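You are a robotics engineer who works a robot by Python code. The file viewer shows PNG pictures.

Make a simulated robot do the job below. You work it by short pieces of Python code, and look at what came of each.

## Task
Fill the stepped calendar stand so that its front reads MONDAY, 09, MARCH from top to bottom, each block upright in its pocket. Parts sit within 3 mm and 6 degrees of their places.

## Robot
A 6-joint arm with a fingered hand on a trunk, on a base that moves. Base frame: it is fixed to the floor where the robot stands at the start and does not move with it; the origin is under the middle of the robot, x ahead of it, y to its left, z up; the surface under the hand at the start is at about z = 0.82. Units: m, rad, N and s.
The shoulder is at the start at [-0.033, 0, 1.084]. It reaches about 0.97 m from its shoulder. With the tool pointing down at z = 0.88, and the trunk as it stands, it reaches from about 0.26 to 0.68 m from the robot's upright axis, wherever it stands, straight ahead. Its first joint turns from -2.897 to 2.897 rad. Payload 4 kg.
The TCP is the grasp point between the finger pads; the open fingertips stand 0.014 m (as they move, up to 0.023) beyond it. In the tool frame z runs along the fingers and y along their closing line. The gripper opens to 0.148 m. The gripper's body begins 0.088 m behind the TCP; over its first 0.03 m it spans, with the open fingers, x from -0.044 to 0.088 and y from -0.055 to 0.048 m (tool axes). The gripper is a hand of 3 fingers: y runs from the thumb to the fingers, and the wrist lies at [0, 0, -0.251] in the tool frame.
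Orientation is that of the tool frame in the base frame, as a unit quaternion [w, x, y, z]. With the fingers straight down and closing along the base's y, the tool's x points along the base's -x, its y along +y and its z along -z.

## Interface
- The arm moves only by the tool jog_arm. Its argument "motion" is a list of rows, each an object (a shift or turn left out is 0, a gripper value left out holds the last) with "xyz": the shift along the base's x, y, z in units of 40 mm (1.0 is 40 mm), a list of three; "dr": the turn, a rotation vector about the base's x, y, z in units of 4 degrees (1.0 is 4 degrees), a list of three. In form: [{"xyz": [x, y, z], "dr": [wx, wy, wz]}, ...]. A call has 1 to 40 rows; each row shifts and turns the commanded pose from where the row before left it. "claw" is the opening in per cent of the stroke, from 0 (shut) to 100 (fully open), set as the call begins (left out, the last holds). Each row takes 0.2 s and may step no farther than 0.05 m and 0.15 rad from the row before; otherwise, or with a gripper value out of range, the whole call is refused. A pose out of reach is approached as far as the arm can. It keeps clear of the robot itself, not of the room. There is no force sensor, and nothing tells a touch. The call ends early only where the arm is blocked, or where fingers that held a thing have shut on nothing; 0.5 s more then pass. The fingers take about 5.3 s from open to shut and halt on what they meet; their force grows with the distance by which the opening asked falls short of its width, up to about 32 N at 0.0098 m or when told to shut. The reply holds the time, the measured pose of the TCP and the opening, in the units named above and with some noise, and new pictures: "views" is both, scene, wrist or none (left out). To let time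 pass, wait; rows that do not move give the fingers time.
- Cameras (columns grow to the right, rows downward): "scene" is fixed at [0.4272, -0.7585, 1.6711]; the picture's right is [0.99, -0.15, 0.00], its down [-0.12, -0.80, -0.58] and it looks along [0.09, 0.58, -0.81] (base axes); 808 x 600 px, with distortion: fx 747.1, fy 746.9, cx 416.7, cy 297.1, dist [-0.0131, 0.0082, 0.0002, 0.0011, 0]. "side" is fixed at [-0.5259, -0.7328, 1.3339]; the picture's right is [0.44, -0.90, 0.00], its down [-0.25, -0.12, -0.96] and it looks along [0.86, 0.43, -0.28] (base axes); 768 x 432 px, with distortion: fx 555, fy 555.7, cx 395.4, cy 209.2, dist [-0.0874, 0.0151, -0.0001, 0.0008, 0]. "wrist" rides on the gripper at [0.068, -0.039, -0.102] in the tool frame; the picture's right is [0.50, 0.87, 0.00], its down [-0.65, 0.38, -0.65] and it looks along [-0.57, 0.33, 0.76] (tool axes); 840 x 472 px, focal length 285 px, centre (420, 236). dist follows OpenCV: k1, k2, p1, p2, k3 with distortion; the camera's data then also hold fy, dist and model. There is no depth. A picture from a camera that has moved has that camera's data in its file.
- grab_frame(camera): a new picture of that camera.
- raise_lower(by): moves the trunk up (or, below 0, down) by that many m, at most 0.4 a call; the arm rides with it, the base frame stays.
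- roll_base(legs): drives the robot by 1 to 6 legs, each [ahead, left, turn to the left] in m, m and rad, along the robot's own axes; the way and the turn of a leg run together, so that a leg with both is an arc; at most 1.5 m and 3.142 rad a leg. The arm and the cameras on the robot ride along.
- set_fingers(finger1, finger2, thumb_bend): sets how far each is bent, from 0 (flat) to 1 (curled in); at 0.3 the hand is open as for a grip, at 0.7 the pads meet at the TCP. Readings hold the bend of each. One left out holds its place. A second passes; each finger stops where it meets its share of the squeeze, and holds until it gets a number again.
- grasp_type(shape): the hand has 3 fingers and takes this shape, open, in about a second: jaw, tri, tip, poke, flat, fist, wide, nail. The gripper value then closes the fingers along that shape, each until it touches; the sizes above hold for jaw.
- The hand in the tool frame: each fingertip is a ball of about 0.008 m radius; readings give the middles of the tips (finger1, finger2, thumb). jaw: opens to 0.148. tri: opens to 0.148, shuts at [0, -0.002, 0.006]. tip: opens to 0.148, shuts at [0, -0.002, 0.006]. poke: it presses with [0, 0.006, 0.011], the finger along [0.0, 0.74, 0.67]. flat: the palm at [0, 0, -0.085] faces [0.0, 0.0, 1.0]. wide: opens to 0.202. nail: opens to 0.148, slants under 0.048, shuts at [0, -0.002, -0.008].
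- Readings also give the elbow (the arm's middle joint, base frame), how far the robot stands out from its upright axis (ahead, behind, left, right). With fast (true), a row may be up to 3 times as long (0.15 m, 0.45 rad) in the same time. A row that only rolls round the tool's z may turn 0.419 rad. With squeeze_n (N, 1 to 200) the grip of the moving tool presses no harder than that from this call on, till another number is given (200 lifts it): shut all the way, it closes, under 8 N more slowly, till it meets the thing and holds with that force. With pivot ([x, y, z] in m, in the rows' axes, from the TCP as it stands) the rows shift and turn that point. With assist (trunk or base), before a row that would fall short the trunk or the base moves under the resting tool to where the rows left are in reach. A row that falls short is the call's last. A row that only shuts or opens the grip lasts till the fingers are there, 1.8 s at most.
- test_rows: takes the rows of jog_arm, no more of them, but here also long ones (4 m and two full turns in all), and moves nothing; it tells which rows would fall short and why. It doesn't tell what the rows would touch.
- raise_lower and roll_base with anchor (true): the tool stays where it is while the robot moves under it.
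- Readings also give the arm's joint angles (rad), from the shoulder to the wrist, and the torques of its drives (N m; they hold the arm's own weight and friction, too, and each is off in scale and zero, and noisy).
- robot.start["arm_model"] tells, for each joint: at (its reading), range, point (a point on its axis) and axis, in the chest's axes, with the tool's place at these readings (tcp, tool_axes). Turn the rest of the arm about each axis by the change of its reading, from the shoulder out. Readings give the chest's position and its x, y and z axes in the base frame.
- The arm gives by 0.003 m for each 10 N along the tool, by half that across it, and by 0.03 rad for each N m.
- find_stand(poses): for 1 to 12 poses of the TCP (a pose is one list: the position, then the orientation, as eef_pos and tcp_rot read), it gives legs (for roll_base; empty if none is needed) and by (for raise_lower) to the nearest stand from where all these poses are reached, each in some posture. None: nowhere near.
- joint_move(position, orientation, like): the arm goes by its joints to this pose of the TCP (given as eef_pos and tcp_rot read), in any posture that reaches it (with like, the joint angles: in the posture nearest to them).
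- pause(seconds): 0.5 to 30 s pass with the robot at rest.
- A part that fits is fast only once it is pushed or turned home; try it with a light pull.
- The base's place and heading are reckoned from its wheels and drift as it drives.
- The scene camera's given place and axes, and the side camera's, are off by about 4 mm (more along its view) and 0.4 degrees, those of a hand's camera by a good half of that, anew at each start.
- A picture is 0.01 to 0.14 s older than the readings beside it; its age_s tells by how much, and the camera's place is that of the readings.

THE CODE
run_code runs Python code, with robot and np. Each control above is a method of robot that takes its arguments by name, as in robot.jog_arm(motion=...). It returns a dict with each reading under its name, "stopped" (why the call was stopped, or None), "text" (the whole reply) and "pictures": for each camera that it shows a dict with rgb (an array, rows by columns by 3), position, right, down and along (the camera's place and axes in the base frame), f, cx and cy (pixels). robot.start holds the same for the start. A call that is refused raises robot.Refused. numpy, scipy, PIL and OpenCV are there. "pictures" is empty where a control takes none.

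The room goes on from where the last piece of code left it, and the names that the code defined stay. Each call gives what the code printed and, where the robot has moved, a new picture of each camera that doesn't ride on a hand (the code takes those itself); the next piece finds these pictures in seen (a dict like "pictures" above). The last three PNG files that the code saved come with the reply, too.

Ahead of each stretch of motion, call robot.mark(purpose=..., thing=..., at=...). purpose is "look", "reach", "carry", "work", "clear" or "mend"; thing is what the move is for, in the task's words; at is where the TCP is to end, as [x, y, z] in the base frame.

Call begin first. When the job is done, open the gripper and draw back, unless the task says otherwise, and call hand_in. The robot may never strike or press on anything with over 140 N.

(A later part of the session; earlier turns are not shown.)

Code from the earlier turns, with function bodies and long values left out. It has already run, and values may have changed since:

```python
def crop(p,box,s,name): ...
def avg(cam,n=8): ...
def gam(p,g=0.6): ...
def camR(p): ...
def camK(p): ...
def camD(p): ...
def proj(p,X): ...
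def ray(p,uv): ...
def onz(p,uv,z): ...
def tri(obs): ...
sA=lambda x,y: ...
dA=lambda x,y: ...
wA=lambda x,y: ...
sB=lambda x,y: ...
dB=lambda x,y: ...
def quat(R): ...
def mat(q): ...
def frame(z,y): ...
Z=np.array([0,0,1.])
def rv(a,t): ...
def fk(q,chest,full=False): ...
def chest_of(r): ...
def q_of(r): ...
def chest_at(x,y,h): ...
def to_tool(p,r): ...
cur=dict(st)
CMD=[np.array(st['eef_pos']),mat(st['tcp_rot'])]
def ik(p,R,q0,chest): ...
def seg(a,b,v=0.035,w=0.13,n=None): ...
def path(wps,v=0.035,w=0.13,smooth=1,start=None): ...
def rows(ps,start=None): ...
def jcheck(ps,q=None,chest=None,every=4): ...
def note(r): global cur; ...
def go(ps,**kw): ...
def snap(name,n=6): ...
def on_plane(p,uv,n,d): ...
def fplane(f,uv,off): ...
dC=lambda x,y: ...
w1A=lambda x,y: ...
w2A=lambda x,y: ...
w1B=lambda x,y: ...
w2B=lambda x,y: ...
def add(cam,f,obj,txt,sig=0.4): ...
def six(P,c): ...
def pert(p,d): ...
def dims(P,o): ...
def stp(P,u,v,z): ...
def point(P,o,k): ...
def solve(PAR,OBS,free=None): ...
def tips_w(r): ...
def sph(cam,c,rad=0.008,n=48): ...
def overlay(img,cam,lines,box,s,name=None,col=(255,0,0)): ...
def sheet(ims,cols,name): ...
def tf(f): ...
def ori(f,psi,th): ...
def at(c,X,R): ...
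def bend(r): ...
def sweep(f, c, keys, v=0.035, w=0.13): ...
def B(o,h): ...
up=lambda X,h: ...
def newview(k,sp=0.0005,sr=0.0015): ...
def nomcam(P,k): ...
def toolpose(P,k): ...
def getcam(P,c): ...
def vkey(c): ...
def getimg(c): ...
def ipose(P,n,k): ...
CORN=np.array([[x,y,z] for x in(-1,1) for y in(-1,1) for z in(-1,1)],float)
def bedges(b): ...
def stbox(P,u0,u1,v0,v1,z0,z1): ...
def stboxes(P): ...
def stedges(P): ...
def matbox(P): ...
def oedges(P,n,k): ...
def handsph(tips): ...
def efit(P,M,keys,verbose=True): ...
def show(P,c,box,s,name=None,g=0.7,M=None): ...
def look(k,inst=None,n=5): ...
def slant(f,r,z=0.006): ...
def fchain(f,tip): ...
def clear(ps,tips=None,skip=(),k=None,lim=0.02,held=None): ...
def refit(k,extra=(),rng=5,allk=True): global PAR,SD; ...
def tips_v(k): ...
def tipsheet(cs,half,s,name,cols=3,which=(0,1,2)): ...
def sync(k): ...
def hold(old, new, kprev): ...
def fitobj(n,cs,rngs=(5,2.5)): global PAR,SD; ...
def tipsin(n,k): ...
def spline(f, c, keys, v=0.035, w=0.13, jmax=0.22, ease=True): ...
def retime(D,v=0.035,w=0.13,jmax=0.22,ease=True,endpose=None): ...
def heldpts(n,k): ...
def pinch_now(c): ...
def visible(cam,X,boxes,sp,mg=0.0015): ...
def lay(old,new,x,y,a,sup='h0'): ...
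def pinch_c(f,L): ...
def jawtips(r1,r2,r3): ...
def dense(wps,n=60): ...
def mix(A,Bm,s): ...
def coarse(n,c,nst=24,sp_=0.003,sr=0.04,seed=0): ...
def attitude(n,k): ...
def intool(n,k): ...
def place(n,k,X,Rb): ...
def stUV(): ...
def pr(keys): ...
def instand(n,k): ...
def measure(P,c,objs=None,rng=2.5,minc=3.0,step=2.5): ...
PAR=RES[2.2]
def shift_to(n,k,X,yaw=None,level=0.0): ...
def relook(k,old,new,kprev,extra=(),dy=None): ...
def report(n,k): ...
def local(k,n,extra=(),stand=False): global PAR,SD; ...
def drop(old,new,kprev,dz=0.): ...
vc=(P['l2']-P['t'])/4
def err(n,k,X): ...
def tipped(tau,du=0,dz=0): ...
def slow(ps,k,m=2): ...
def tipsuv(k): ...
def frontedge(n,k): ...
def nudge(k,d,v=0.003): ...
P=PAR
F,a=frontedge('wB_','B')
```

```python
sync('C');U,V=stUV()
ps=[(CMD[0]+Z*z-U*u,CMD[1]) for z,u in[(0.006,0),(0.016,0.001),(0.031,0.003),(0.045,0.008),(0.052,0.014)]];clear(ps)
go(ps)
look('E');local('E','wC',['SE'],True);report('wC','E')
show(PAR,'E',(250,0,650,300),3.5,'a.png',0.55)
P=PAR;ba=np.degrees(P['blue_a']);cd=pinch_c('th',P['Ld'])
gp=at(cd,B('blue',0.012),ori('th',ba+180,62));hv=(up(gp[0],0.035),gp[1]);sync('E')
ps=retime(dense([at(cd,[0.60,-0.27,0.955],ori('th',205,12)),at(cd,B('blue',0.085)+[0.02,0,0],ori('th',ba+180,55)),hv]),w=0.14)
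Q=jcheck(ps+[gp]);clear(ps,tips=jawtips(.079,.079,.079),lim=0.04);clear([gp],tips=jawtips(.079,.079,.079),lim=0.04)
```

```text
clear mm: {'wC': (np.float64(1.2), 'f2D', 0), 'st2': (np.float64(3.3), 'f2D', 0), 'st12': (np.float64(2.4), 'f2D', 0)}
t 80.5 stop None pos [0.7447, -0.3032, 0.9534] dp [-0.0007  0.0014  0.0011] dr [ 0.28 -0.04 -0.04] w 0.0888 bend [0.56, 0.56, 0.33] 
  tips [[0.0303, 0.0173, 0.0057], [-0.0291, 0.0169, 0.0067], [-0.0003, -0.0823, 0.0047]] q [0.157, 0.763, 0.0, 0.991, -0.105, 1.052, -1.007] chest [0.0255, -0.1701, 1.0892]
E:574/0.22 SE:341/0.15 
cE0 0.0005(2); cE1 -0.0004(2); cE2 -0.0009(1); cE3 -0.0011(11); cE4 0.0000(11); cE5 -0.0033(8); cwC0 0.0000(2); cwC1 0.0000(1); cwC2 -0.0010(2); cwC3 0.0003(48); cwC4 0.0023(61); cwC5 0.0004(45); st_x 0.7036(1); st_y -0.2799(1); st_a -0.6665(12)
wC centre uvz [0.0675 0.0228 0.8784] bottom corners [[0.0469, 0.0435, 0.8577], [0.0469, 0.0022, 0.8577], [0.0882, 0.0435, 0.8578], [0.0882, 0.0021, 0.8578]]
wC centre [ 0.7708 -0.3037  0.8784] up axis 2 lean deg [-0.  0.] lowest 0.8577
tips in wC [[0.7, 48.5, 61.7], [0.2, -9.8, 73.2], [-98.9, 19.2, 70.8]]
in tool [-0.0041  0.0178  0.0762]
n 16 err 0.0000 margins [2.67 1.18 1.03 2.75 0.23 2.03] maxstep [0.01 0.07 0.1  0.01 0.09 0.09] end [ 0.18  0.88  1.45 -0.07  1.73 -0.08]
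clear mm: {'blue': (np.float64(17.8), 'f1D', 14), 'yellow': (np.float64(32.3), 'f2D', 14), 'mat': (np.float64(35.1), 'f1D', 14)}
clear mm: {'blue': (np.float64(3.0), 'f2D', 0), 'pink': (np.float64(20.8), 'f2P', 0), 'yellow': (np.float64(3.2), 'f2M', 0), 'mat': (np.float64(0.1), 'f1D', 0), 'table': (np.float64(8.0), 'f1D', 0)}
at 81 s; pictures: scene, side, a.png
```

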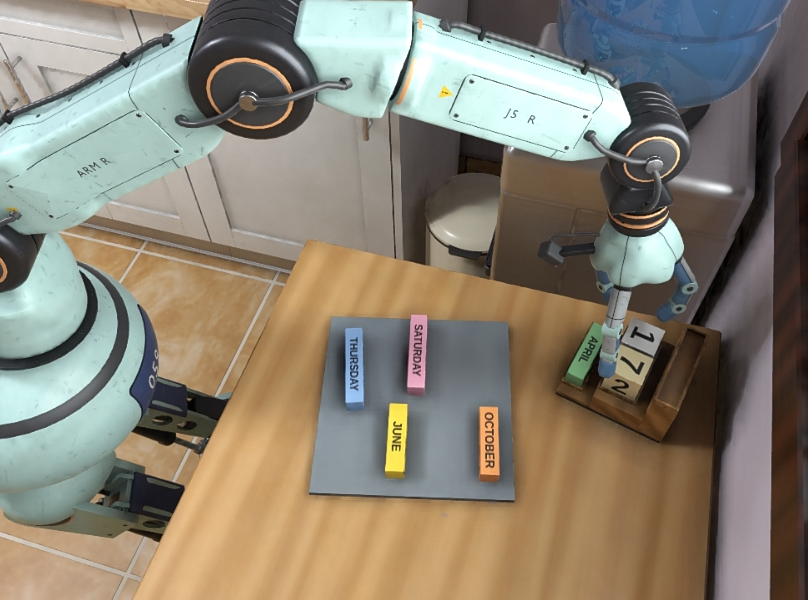

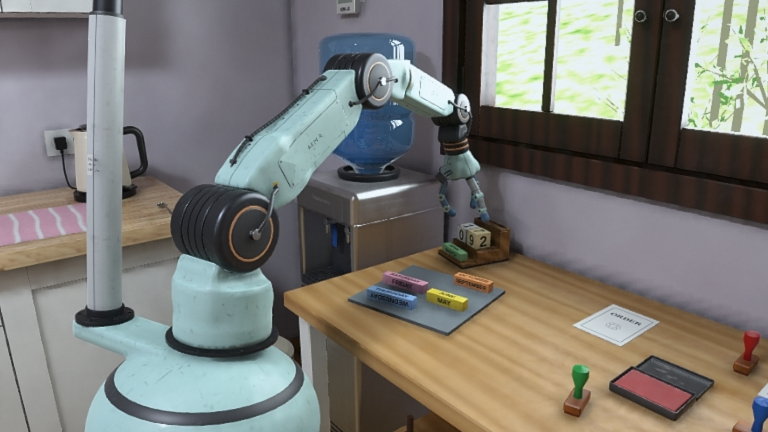

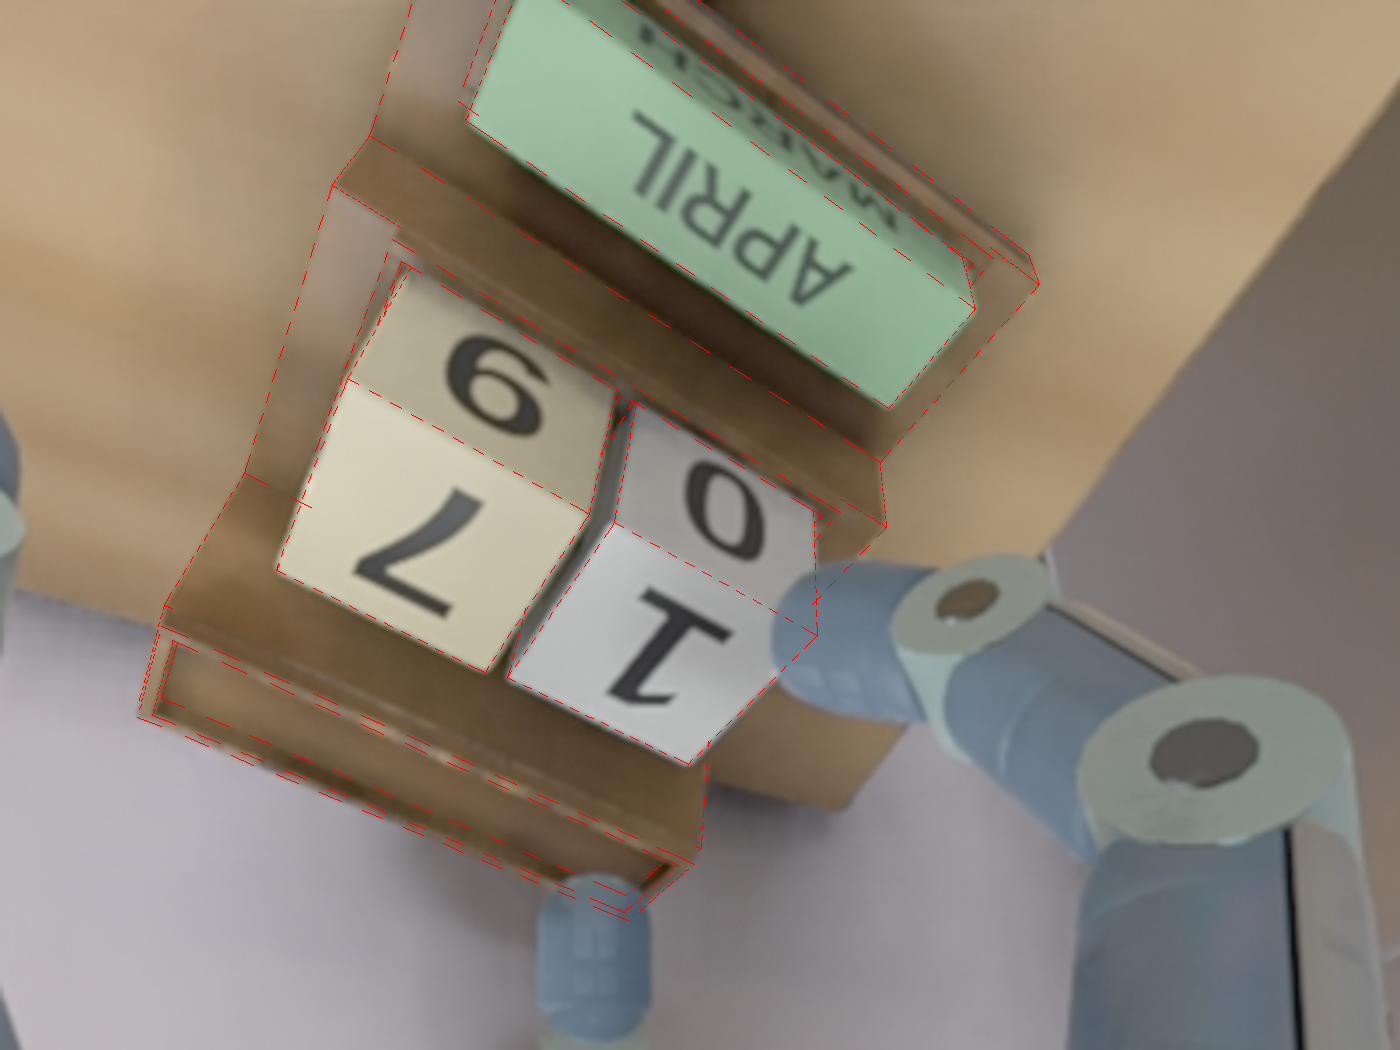

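```python
P=PAR;bx=np.array([np.cos(P['blue_a']),np.sin(P['blue_a']),0]);cd=np.array([0,0.0362,0.006])
gp=at(cd,B('blue',0.0142)+bx*0.0015,ori('th',ba+180,61));hv=(up(gp[0],0.035),gp[1])
robot.mark(purpose='reach',thing='MONDAY block (blue bar)',at=[float(x) for x in gp[0]])
ps=retime(dense([at(cd,[0.60,-0.27,0.955],ori('th',205,12)),at(cd,B('blue',0.085)+[0.02,0,0],ori('th',ba+180,55)),hv]),v=0.032,w=0.13)
clear([gp],tips=jawtips(.0808,.0808,.0808),lim=0.03);print(len(ps))
go(ps,claw=98,squeeze_n=9)
look('F');local('F','blue');tipsin('blue','F')
show(PAR,'F',(0,0,840,472),1.8,'a.png')
```

```text
clear mm: {'blue': (np.float64(4.3), 'f1D', 0), 'pink': (np.float64(23.6), 'f2P', 0), 'yellow': (np.float64(5.7), 'f2M', 0), 'mat': (np.float64(2.2), 'f1D', 0), 'table': (np.float64(10.1), 'f1D', 0)}
16
t 84.2 stop None pos [0.4088, -0.2589, 0.9124] dp [0.0013 0.0006 0.0009] dr [ 0.06  0.37 -0.22] w 0.1453 bend [0.31, 0.31, 0.31] 
  tips [[0.0701, 0.0401, 0.0058], [-0.0697, 0.0401, 0.0064], [0.0004, -0.0795, 0.0056]] q [0.19, 0.794, 0.0, 1.471, -0.07, 1.778, -0.089] chest [0.0255, -0.1701, 1.0893]
F:242/0.21 
cF0 0.0006(2); cF1 0.0006(2); cF2 0.0004(1); cF3 -0.0004(8); cF4 -0.0001(10); cF5 0.0019(10); blue_x 0.4184(1); blue_y -0.2604(2); blue_a -0.0883(20)
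tips in blue [[4.5, 69.9, 35.2], [3.3, -69.9, 34.8], [-53.4, 0.4, 140.0]]
at 84 s; pictures: scene, side, a.png
```

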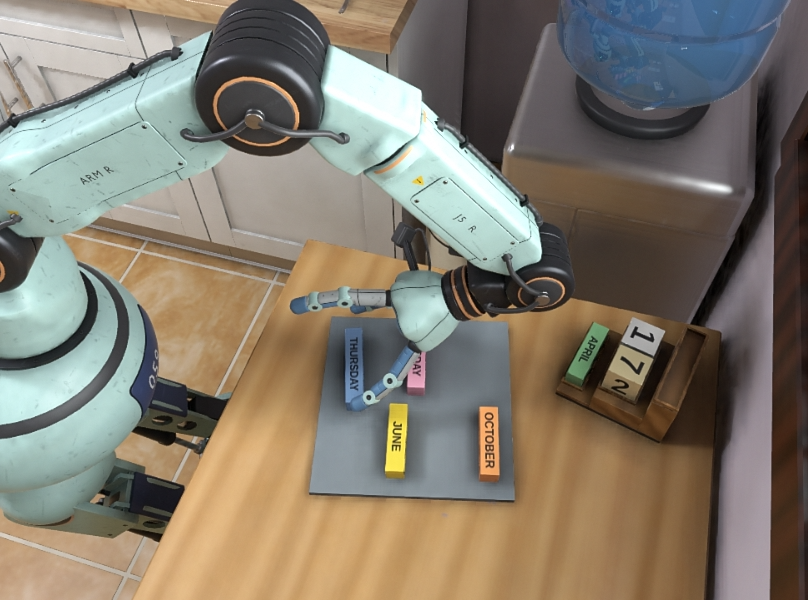

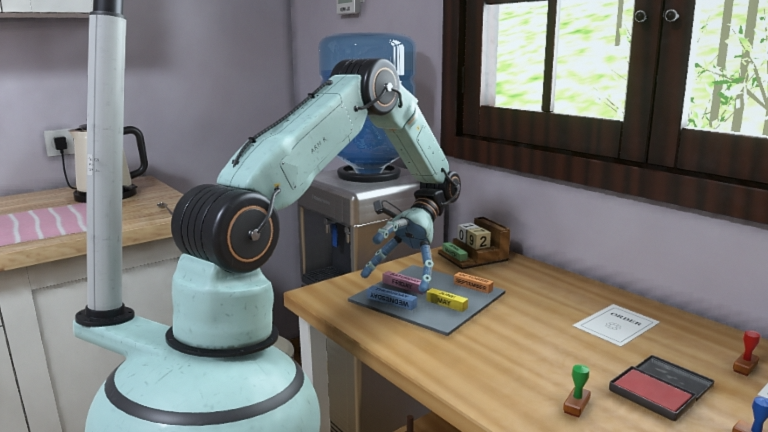

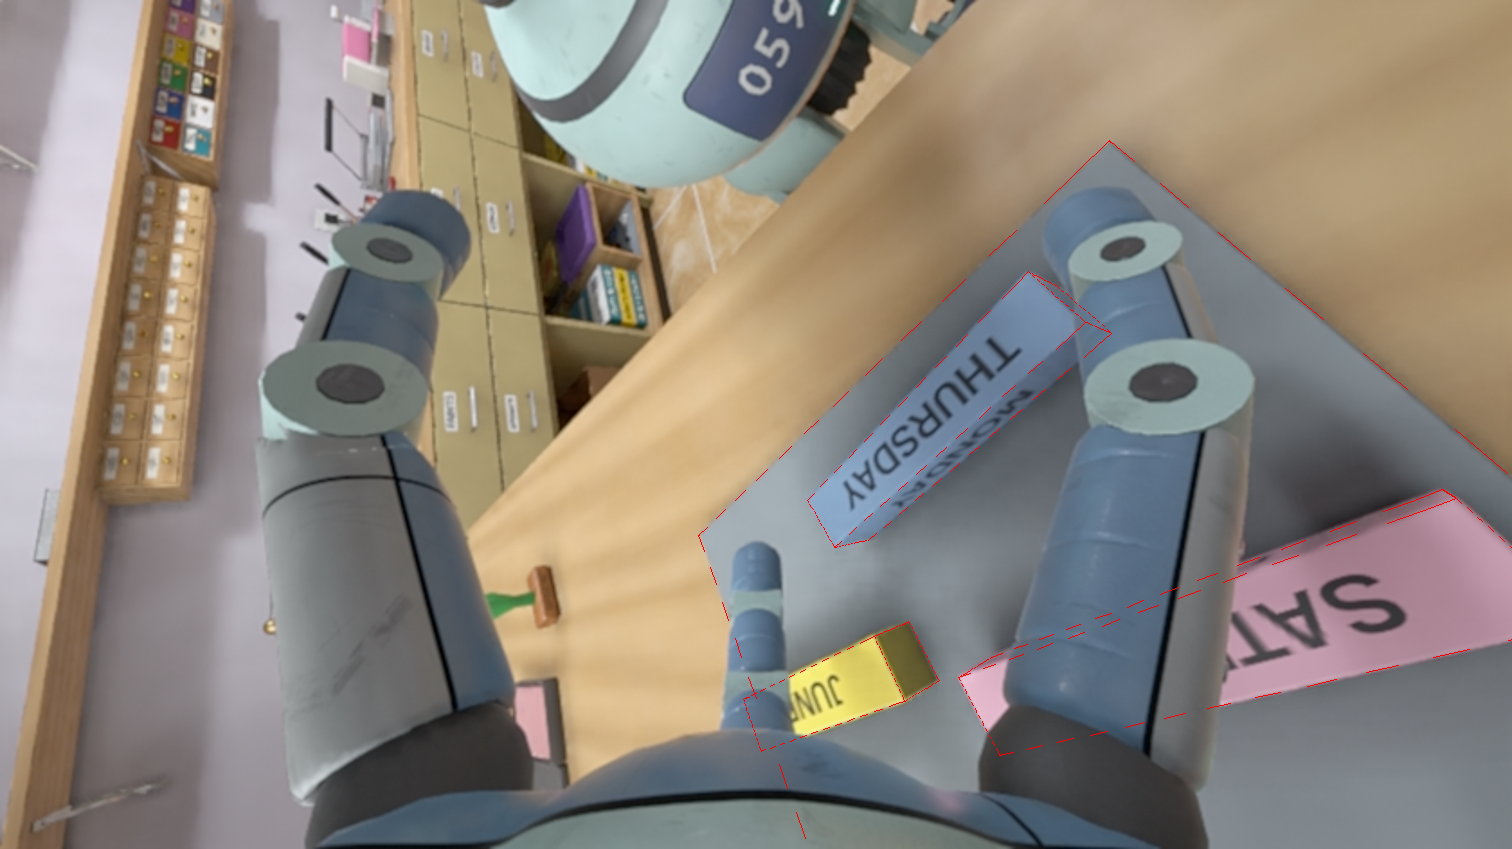

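```python
note(robot.set_fingers(thumb_bend=0.92))
sync('F');P=PAR
gp=at(cd,B('blue',0.0152)+bx*0.0015,ori('th',np.degrees(P['blue_a'])+180,61))
go(path([(up(gp[0],0.01),gp[1],0.009),(*gp,0.004)]))
look('G');local('G','blue');tipsin('blue','G')
show(PAR,'G',(150,50,750,420),2.4,'a.png');show(PAR,'SG',(290,250,490,450),5,'b.png')
```

```text
t 85.5 stop None pos [0.4093, -0.2589, 0.9122] dp [0.0018 0.0006 0.0007] dr [ 0.12  0.07 -0.26] w 0.0954 bend [0.31, 0.31, 0.35] 
  tips [[0.0701, 0.0401, 0.0058], [-0.0697, 0.0401, 0.0064], [0.0003, -0.0448, 0.0107]] q [0.19, 0.794, 0.0, 1.471, -0.07, 1.778, -0.089] chest [0.0256, -0.1701, 1.0893]
t 87.6 stop None pos [0.4079, -0.2579, 0.8784] dp [0.0003 0.0016 0.0009] dr [ 0.12  0.07 -0.18] w 0.0621 bend [0.31, 0.31, 0.82] 
  tips [[0.0701, 0.0401, 0.0058], [-0.0697, 0.0401, 0.0064], [0.0003, 0.0141, -0.0127]] q [0.187, 0.859, 0.0, 1.456, -0.066, 1.728, -0.084] chest [0.0256, -0.1701, 1.0893]
G:231/0.18 
cG0 -0.0004(2); cG1 0.0002(1); cG2 -0.0000(1); cG3 -0.0014(8); cG4 -0.0022(9); cG5 0.0006(10); blue_x 0.4184(1); blue_y -0.2606(1); blue_a -0.0882(16)
tips in blue [[4.3, 70.8, 0.7], [3.3, -69.0, 0.4], [7.7, 1.0, 32.4]]
at 88 s; pictures: scene, side, a.png, b.png
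```

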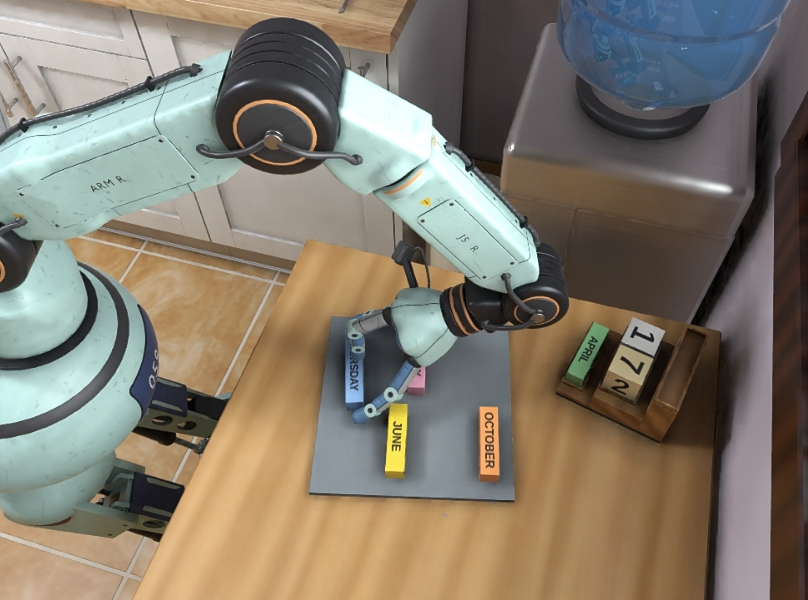

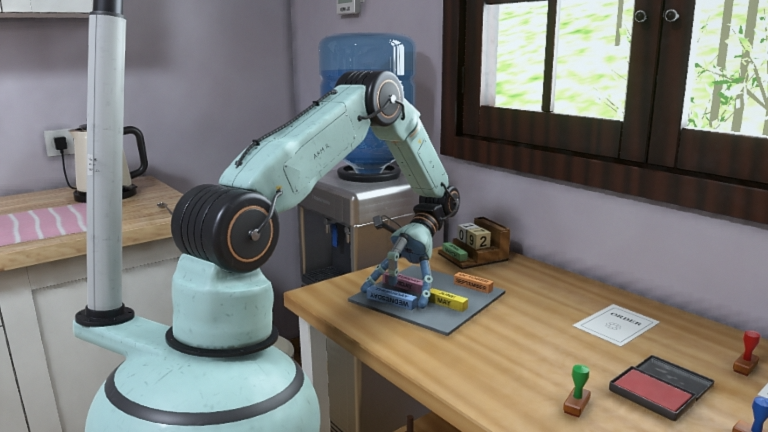

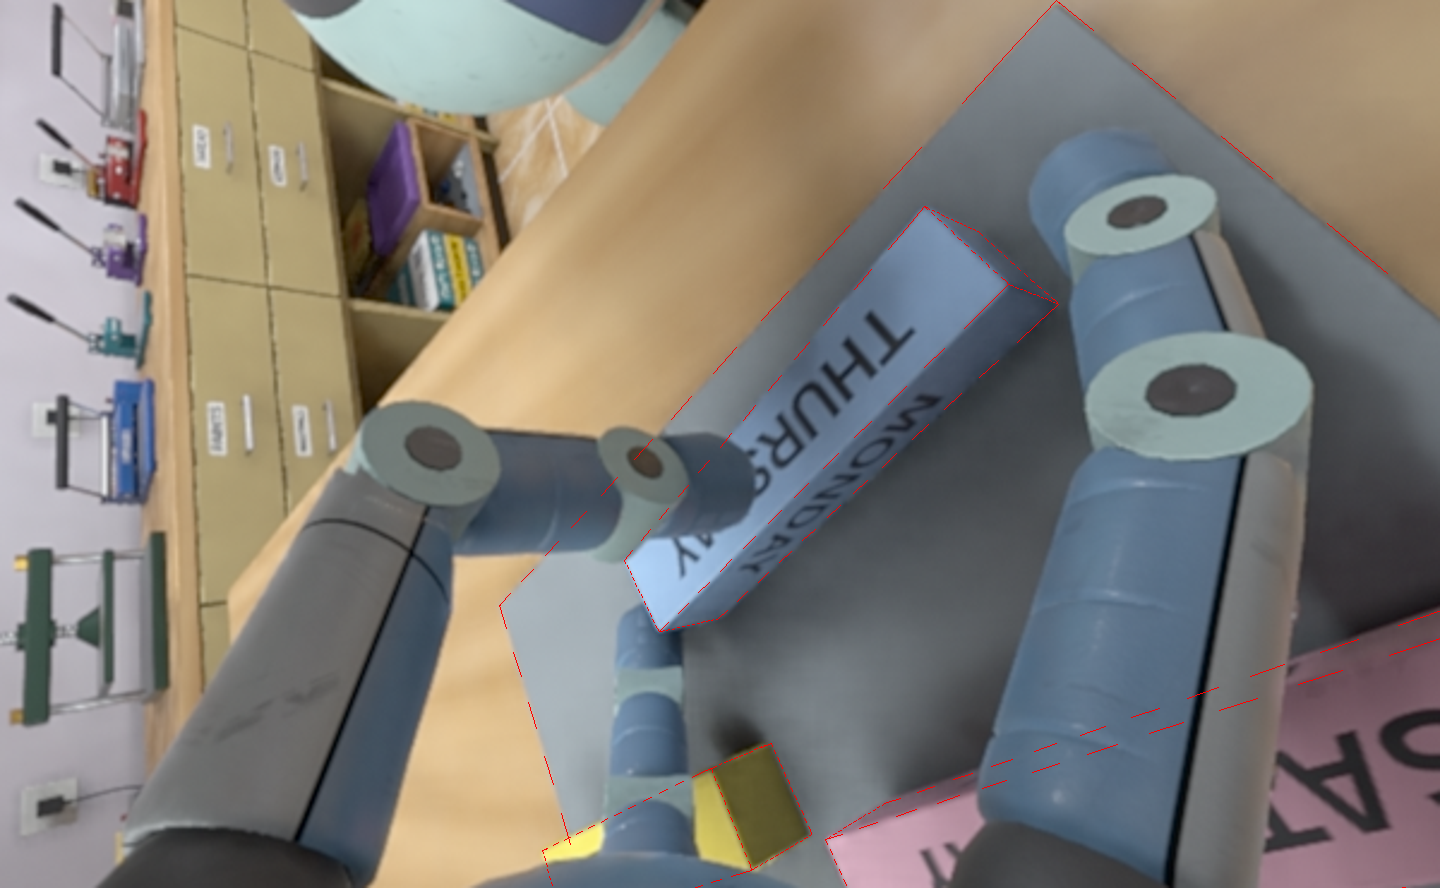

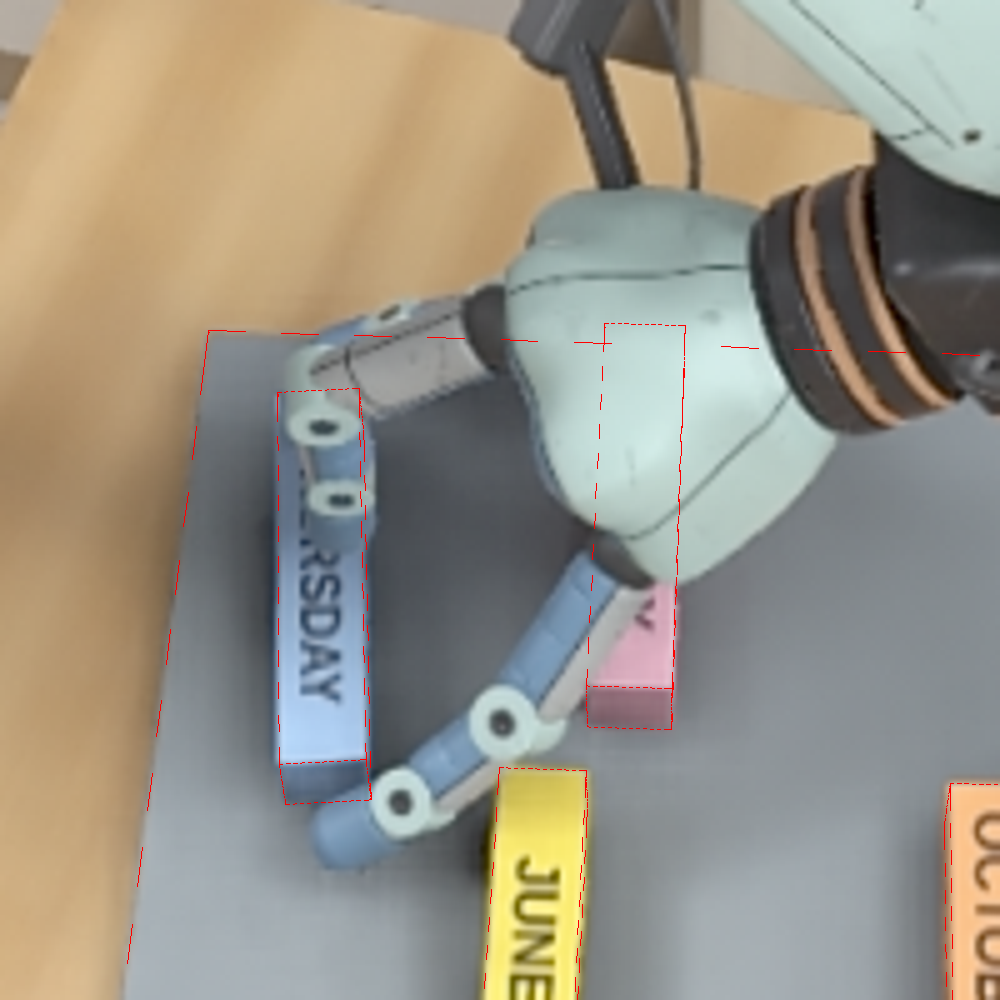

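```python
note(robot.set_fingers(finger1=0.5,finger2=0.5))
tt=np.array(cur['fingertips']);dy=np.array([0,tt[:2,1].mean()-0.0362,0])*1.2
relook('H2','blue','bH','G',dy=dy);local('H2','bH',['SH2']);attitude('bH','H2');tipsin('bH','H2');print(intool('bH','H2')[0])
show(PAR,'H2',(250,70,700,380),3.2,'a.png');show(PAR,'SH2',(290,250,490,450),5,'b.png')
```

```text
t 88.8 stop None pos [0.4078, -0.2579, 0.8784] dp [0.0002 0.0016 0.0009] dr [ 0.12  0.07 -0.18] w 0.0542 bend [0.36, 0.37, 0.93] 
  tips [[0.0618, 0.0341, 0.0079], [-0.0602, 0.0333, 0.0069], [-0.0002, 0.02, -0.0205]] q [0.187, 0.859, 0.0, 1.456, -0.066, 1.728, -0.084] chest [0.0256, -0.1701, 1.0893]
coarse [-2.8, -2.8, -2.8, -2.8, -2.8, -2.8, -2.78, -2.75]
H2:101/0.22 
cbH0 -0.0000(2); cbH1 0.0002(2); cbH2 0.0002(4); cbH3 0.0066(58); cbH4 0.0005(53); cbH5 0.0044(37)
H2:173/0.18 SH2:280/0.19 
cH20 -0.0006(2); cH21 0.0003(1); cH22 -0.0001(1); cH23 -0.0014(8); cH24 -0.0013(9); cH25 0.0005(10); cbH0 0.0001(1); cbH1 0.0001(1); cbH2 0.0002(2); cbH3 0.0065(55); cbH4 0.0023(30); cbH5 0.0044(21)
bH centre [ 0.4165 -0.2599  0.8403] up axis 2 lean deg [ 1.2 -0.4] lowest 0.8292
tips in bH [[1.0, 61.9, 2.7], [1.6, -60.1, 4.5], [18.5, 0.1, 29.5]]
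[-0.0001  0.0362  0.0103]
at 89 s; pictures: scene, side, a.png, b.png
```

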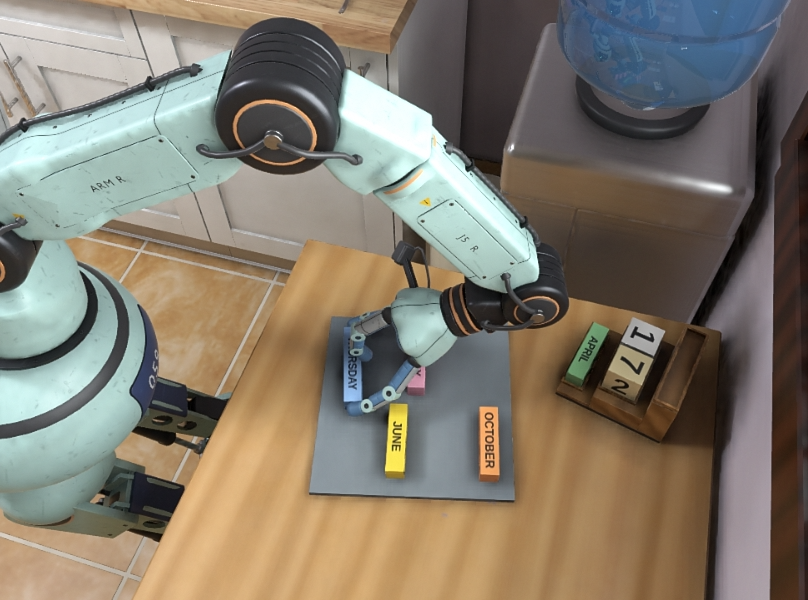

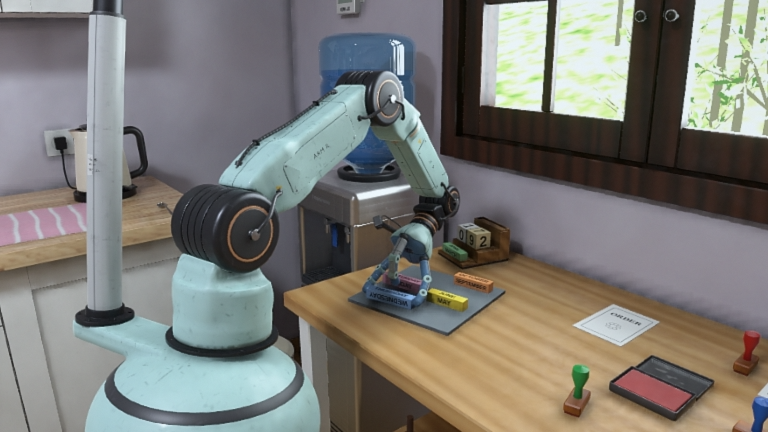

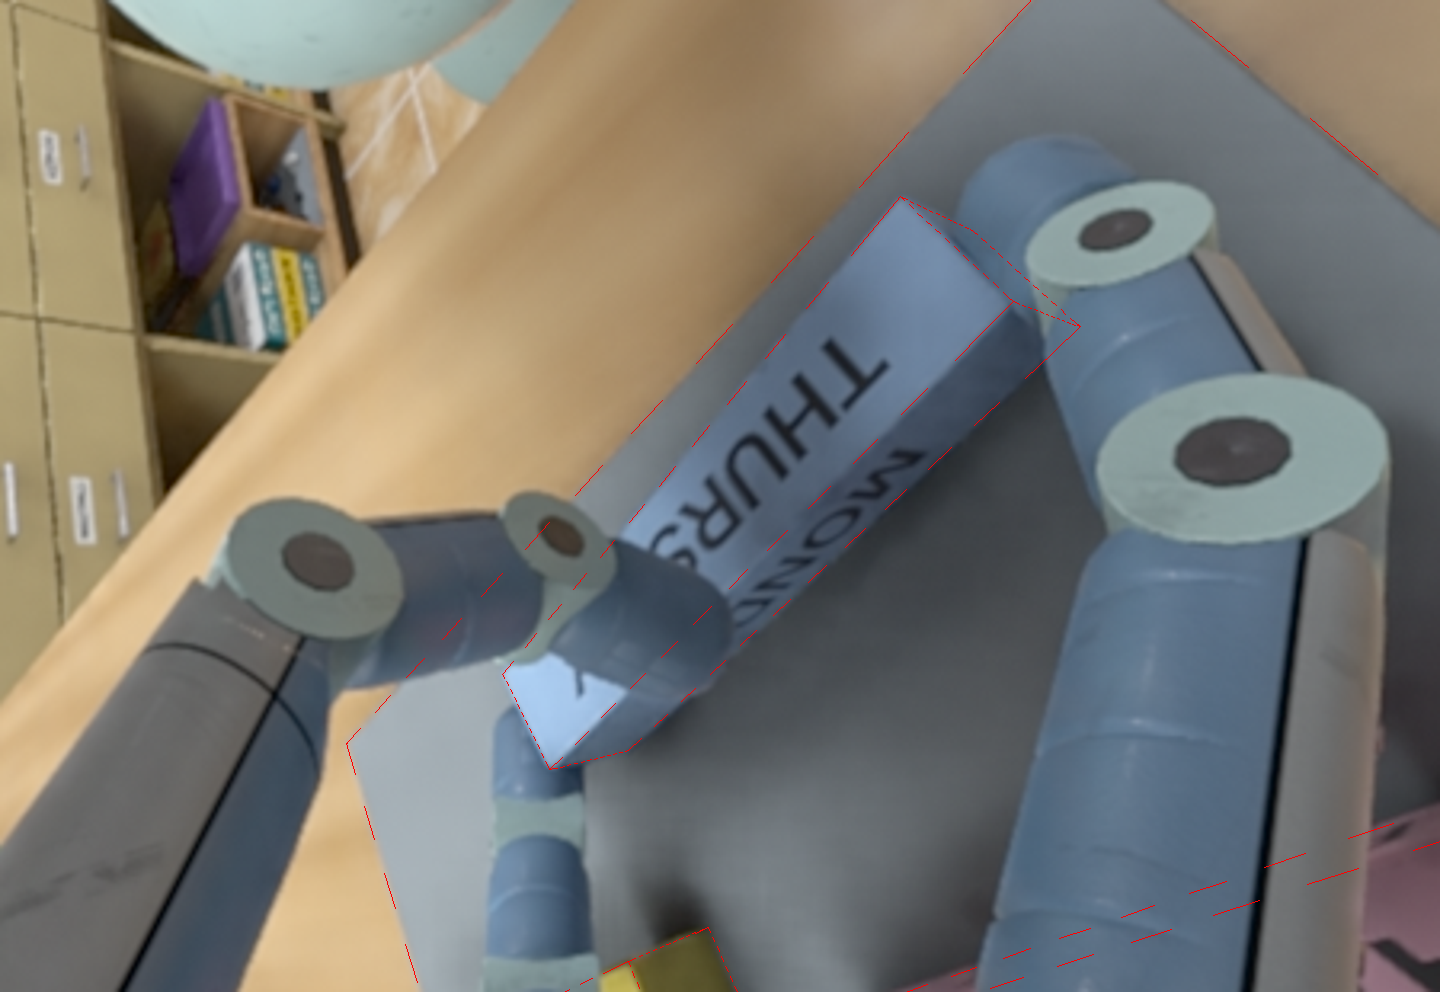

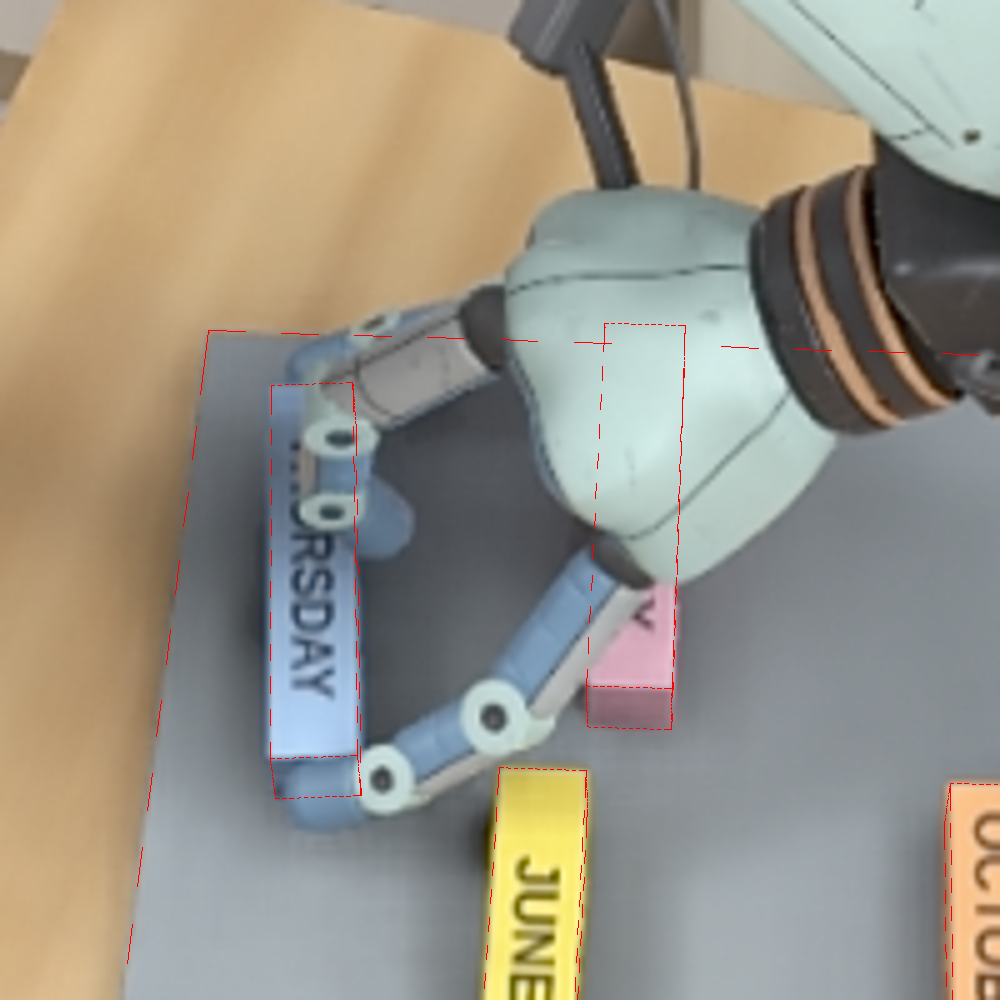

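```python
print(fplane('th',(349.4,245.3),0.009),fplane('th',(425.3,237.5),0.009));print(fchain('th',np.array(cur['fingertips'][2]))@np.c_[tf('th'),Z])
def laid(psi):
    d=np.array([np.cos(np.radians(psi)),np.sin(np.radians(psi)),0]);return np.c_[Z,np.cross(d,Z),d]
P=PAR;XS=np.array([0.575,-0.262,P['zm']+P['bw']/2])
robot.mark(purpose='carry',thing='MONDAY block, first quarter roll, set down on the mat',at=[float(x) for x in place('bH','H2',XS,laid(130))[0]])
sync('H2');go(path([(up(CMD[0],0.02),CMD[1],0.01)]))
relook('I','bH','bI','H2');local('I','bI',['SI']);attitude('bI','I');tipsin('bI','I');print(intool('bI','I')[0])
opn=jawtips(.0808,.0808,0)[:2]+[np.array(cur['fingertips'][2])]
for X,psi in [([0.575,-0.262],130),([0.59,-0.275],115),([0.595,-0.27],135),([0.60,-0.27],150),([0.585,-0.265],105)]:
    tp=place('bI','I',np.r_[X,XS[2]],laid(psi));print(X,psi);clear([tp],tips=opn,held=heldpts('bI','I'),lim=0.03);jcheck(seg(CMD,tp))
```

```text
[ 0.0287 -0.0416] [ 0.003  -0.0235]
[[ 0.036  -0.09  ]
 [ 0.0279 -0.0422]
 [ 0.0074 -0.0185]
 [-0.02   -0.0205]]
t 90.1 stop None pos [0.4078, -0.2588, 0.8978] dp [-0.0004  0.0002  0.0008] dr [ 0.06 -0.02 -0.02] w 0.0541 bend [0.36, 0.37, 0.94] 
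  tips [[0.0618, 0.0341, 0.0079], [-0.0602, 0.0333, 0.0069], [-0.0002, 0.02, -0.0205]] q [0.187, 0.82, 0.0, 1.468, -0.066, 1.754, -0.086] chest [0.0257, -0.1701, 1.0893]
coarse [-2.96, -2.96, -2.96, -2.95, -2.95, -2.95, -2.94, -2.92]
I:87/0.15 
cbI0 -0.0001(2); cbI1 0.0002(2); cbI2 0.0002(3); cbI3 -0.0067(55); cbI4 -0.0038(46); cbI5 0.0022(33)
I:173/0.16 SI:279/0.16 
cI0 0.0006(2); cI1 -0.0002(2); cI2 -0.0009(1); cI3 -0.0019(8); cI4 0.0001(10); cI5 0.0010(9); cbI0 -0.0001(1); cbI1 0.0003(2); cbI2 0.0003(3); cbI3 -0.0073(53); cbI4 -0.0067(40); cbI5 0.0043(29)
bI centre [ 0.4168 -0.259   0.8599] up axis 2 lean deg [ 1.2 -0.3] lowest 0.8489
tips in bI [[1.0, 62.0, 2.9], [1.5, -60.0, 4.4], [18.6, 0.0, 29.5]]
[-0.0002  0.0362  0.0104]
[0.575, -0.262] 130
clear mm: {'pink': (np.float64(-7.4), 'thP', 0), 'mat': (np.float64(-0.0), 'held', 0), 'table': (np.float64(7.9), 'held', 0)}
n 14 err 0.0000 margins [2.67 1.28 0.45 1.36 0.35 0.63] maxstep [0.04 0.05 0.06 0.39 0.13 0.47] end [-0.08  0.5   2.12 -1.5   0.43  2.37]
[0.59, -0.275] 115
clear mm: {'pink': (np.float64(15.0), 'f2D', 0), 'mat': (np.float64(-0.0), 'held', 0), 'table': (np.float64(7.9), 'held', 0)}
n 15 err 0.0000 margins [2.67 1.27 0.62 1.74 0.33 0.78] maxstep [0.04 0.04 0.05 0.23 0.11 0.32] end [-0.09  0.57  1.94 -1.12  0.57  2.22]
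[0.595, -0.27] 135
clear mm: {'pink': (np.float64(5.8), 'thP', 0), 'orange': (np.float64(20.8), 'f2D', 0), 'mat': (np.float64(-0.0), 'held', 0), 'table': (np.float64(7.9), 'held', 0)}
n 14 err 0.0000 margins [2.67 1.28 0.47 1.29 0.34 0.68] maxstep [0.04 0.04 0.06 0.44 0.13 0.51] end [-0.04  0.51  2.09 -1.57  0.38  2.32]
[0.6, -0.27] 150
clear mm: {'pink': (np.float64(1.3), 'thP', 0), 'orange': (np.float64(4.0), 'f2D', 0), 'mat': (np.float64(-0.0), 'held', 0), 'table': (np.float64(7.9), 'held', 0)}
n 13 err 0.0000 margins [2.67 1.28 0.4  0.75 0.36 0.44] maxstep [0.03 0.05 0.07 0.81 0.16 0.86] end [ 0.04  0.48  2.16 -2.11  0.27  2.56]
[0.585, -0.265] 105
clear mm: {'pink': (np.float64(3.2), 'f2D', 0), 'mat': (np.float64(-0.0), 'held', 0), 'table': (np.float64(7.9), 'held', 0)}
n 15 err 0.0000 margins [2.67 1.27 0.7  1.91 0.33 0.76] maxstep [0.04 0.04 0.04 0.17 0.1  0.27] end [-0.13  0.61  1.85 -0.95  0.68  2.24]
at 90 s; pictures: scene, side
```

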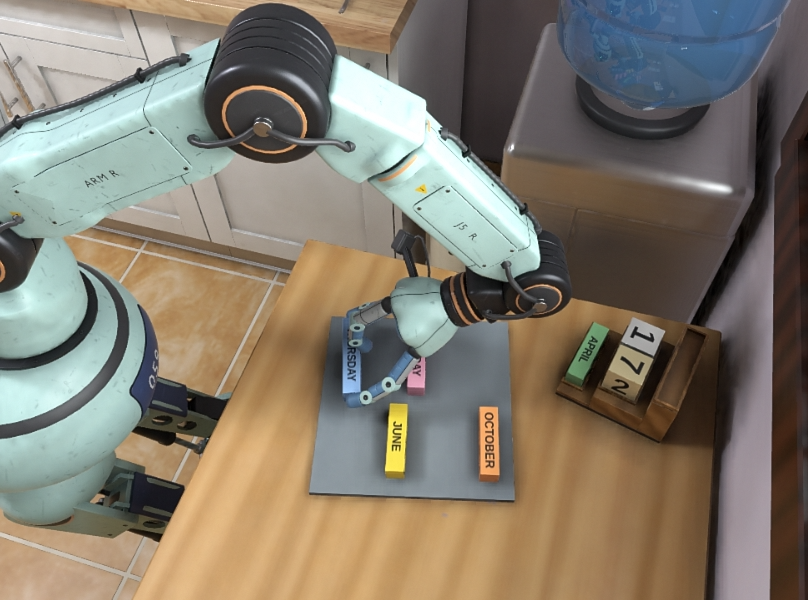

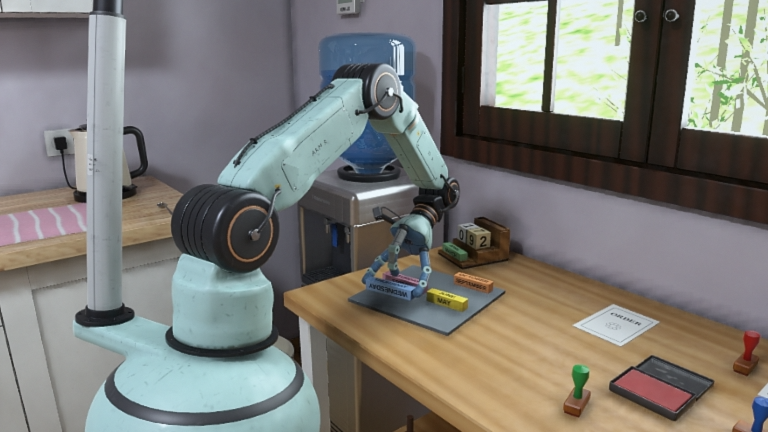

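```python
XS=np.array([0.589,-0.273,PAR['zm']+PAR['bw']/2]);PS2=117
sync('I');cb=intool('bI','I')[0];X0=pinch_now(cb);tp=place('bI','I',XS,laid(PS2))
robot.mark(purpose='carry',thing='MONDAY block, first quarter roll, set down on the mat',at=[float(x) for x in tp[0]])
ps=retime(dense([at(cb,X0+[0.02,0,0.032],ori('th',165,45)),at(cb,[0.52,-0.268,0.897],ori('th',132,5)),at(cb,up(XS,0.04),ori('th',PS2,-26)),(up(tp[0],0.012),tp[1])]),v=0.025,w=0.115)
Q=jcheck(ps);clear(ps,held=heldpts('bI','I'),lim=0.03);clear([tp],tips=opn,lim=0.03)
go(ps)
relook('J','bI','bJ','I');local('J','bJ',['SJ']);attitude('bJ','J');tipsin('bJ','J');print(intool('bJ','J')[0],PAR['zm'])
show(PAR,'J',(150,0,800,420),2.2,'a.png');show(PAR,'DJ',(370,200,510,320),8,'b.png')
```

```text
n 21 err 0.0000 margins [2.59 1.27 0.6  1.74 0.28 0.81] maxstep [0.05 0.07 0.05 0.18 0.1  0.21] end [-0.09  0.53  1.97 -1.12  0.56  2.19]
clear mm: {'mat': (np.float64(12.0), 'held', 20), 'pink': (np.float64(21.6), 'f2D', 20), 'table': (np.float64(19.9), 'held', 20)}
clear mm: {'pink': (np.float64(14.9), 'f2D', 0), 'mat': (np.float64(4.7), 'thM', 0), 'table': (np.float64(12.6), 'thM', 0)}
t 94.6 stop None pos [0.573, -0.2408, 0.8422] dp [ 0.0003 -0.0004  0.0011] dr [0.04 0.17 0.07] w 0.0541 bend [0.36, 0.37, 0.94] 
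  tips [[0.0618, 0.0341, 0.0079], [-0.0602, 0.0333, 0.0069], [-0.0002, 0.02, -0.0205]] q [-0.089, 0.532, 0.0, 1.963, -1.112, 0.564, 2.176] chest [0.0257, -0.1702, 1.0893]
coarse [-3.09, -3.09, -3.08, -3.08, -3.08, -3.08, -3.08, -3.07]
J:98/0.15 
cbJ0 0.0000(1); cbJ1 -0.0001(2); cbJ2 -0.0002(3); cbJ3 0.0082(51); cbJ4 0.0035(40); cbJ5 -0.0011(30)
J:586/0.24 SJ:381/0.14 
cJ0 0.0014(1); cJ1 0.0001(1); cJ2 0.0001(0); cJ3 -0.0004(4); cJ4 0.0006(4); cJ5 0.0024(2); cbJ0 -0.0005(1); cbJ1 0.0008(1); cbJ2 0.0011(1); cbJ3 0.0058(48); cbJ4 -0.0145(21); cbJ5 0.0122(18)
bJ centre [ 0.5887 -0.2744  0.8496] up axis 0 lean deg [ 0.7 -0.9] lowest 0.8386
tips in bJ [[1.4, 62.4, 3.4], [1.7, -59.6, 4.8], [18.3, 0.4, 30.3]]
[-0.0006  0.0364  0.0108] 0.8277174305371275
at 95 s; pictures: scene, side, a.png, b.png
```

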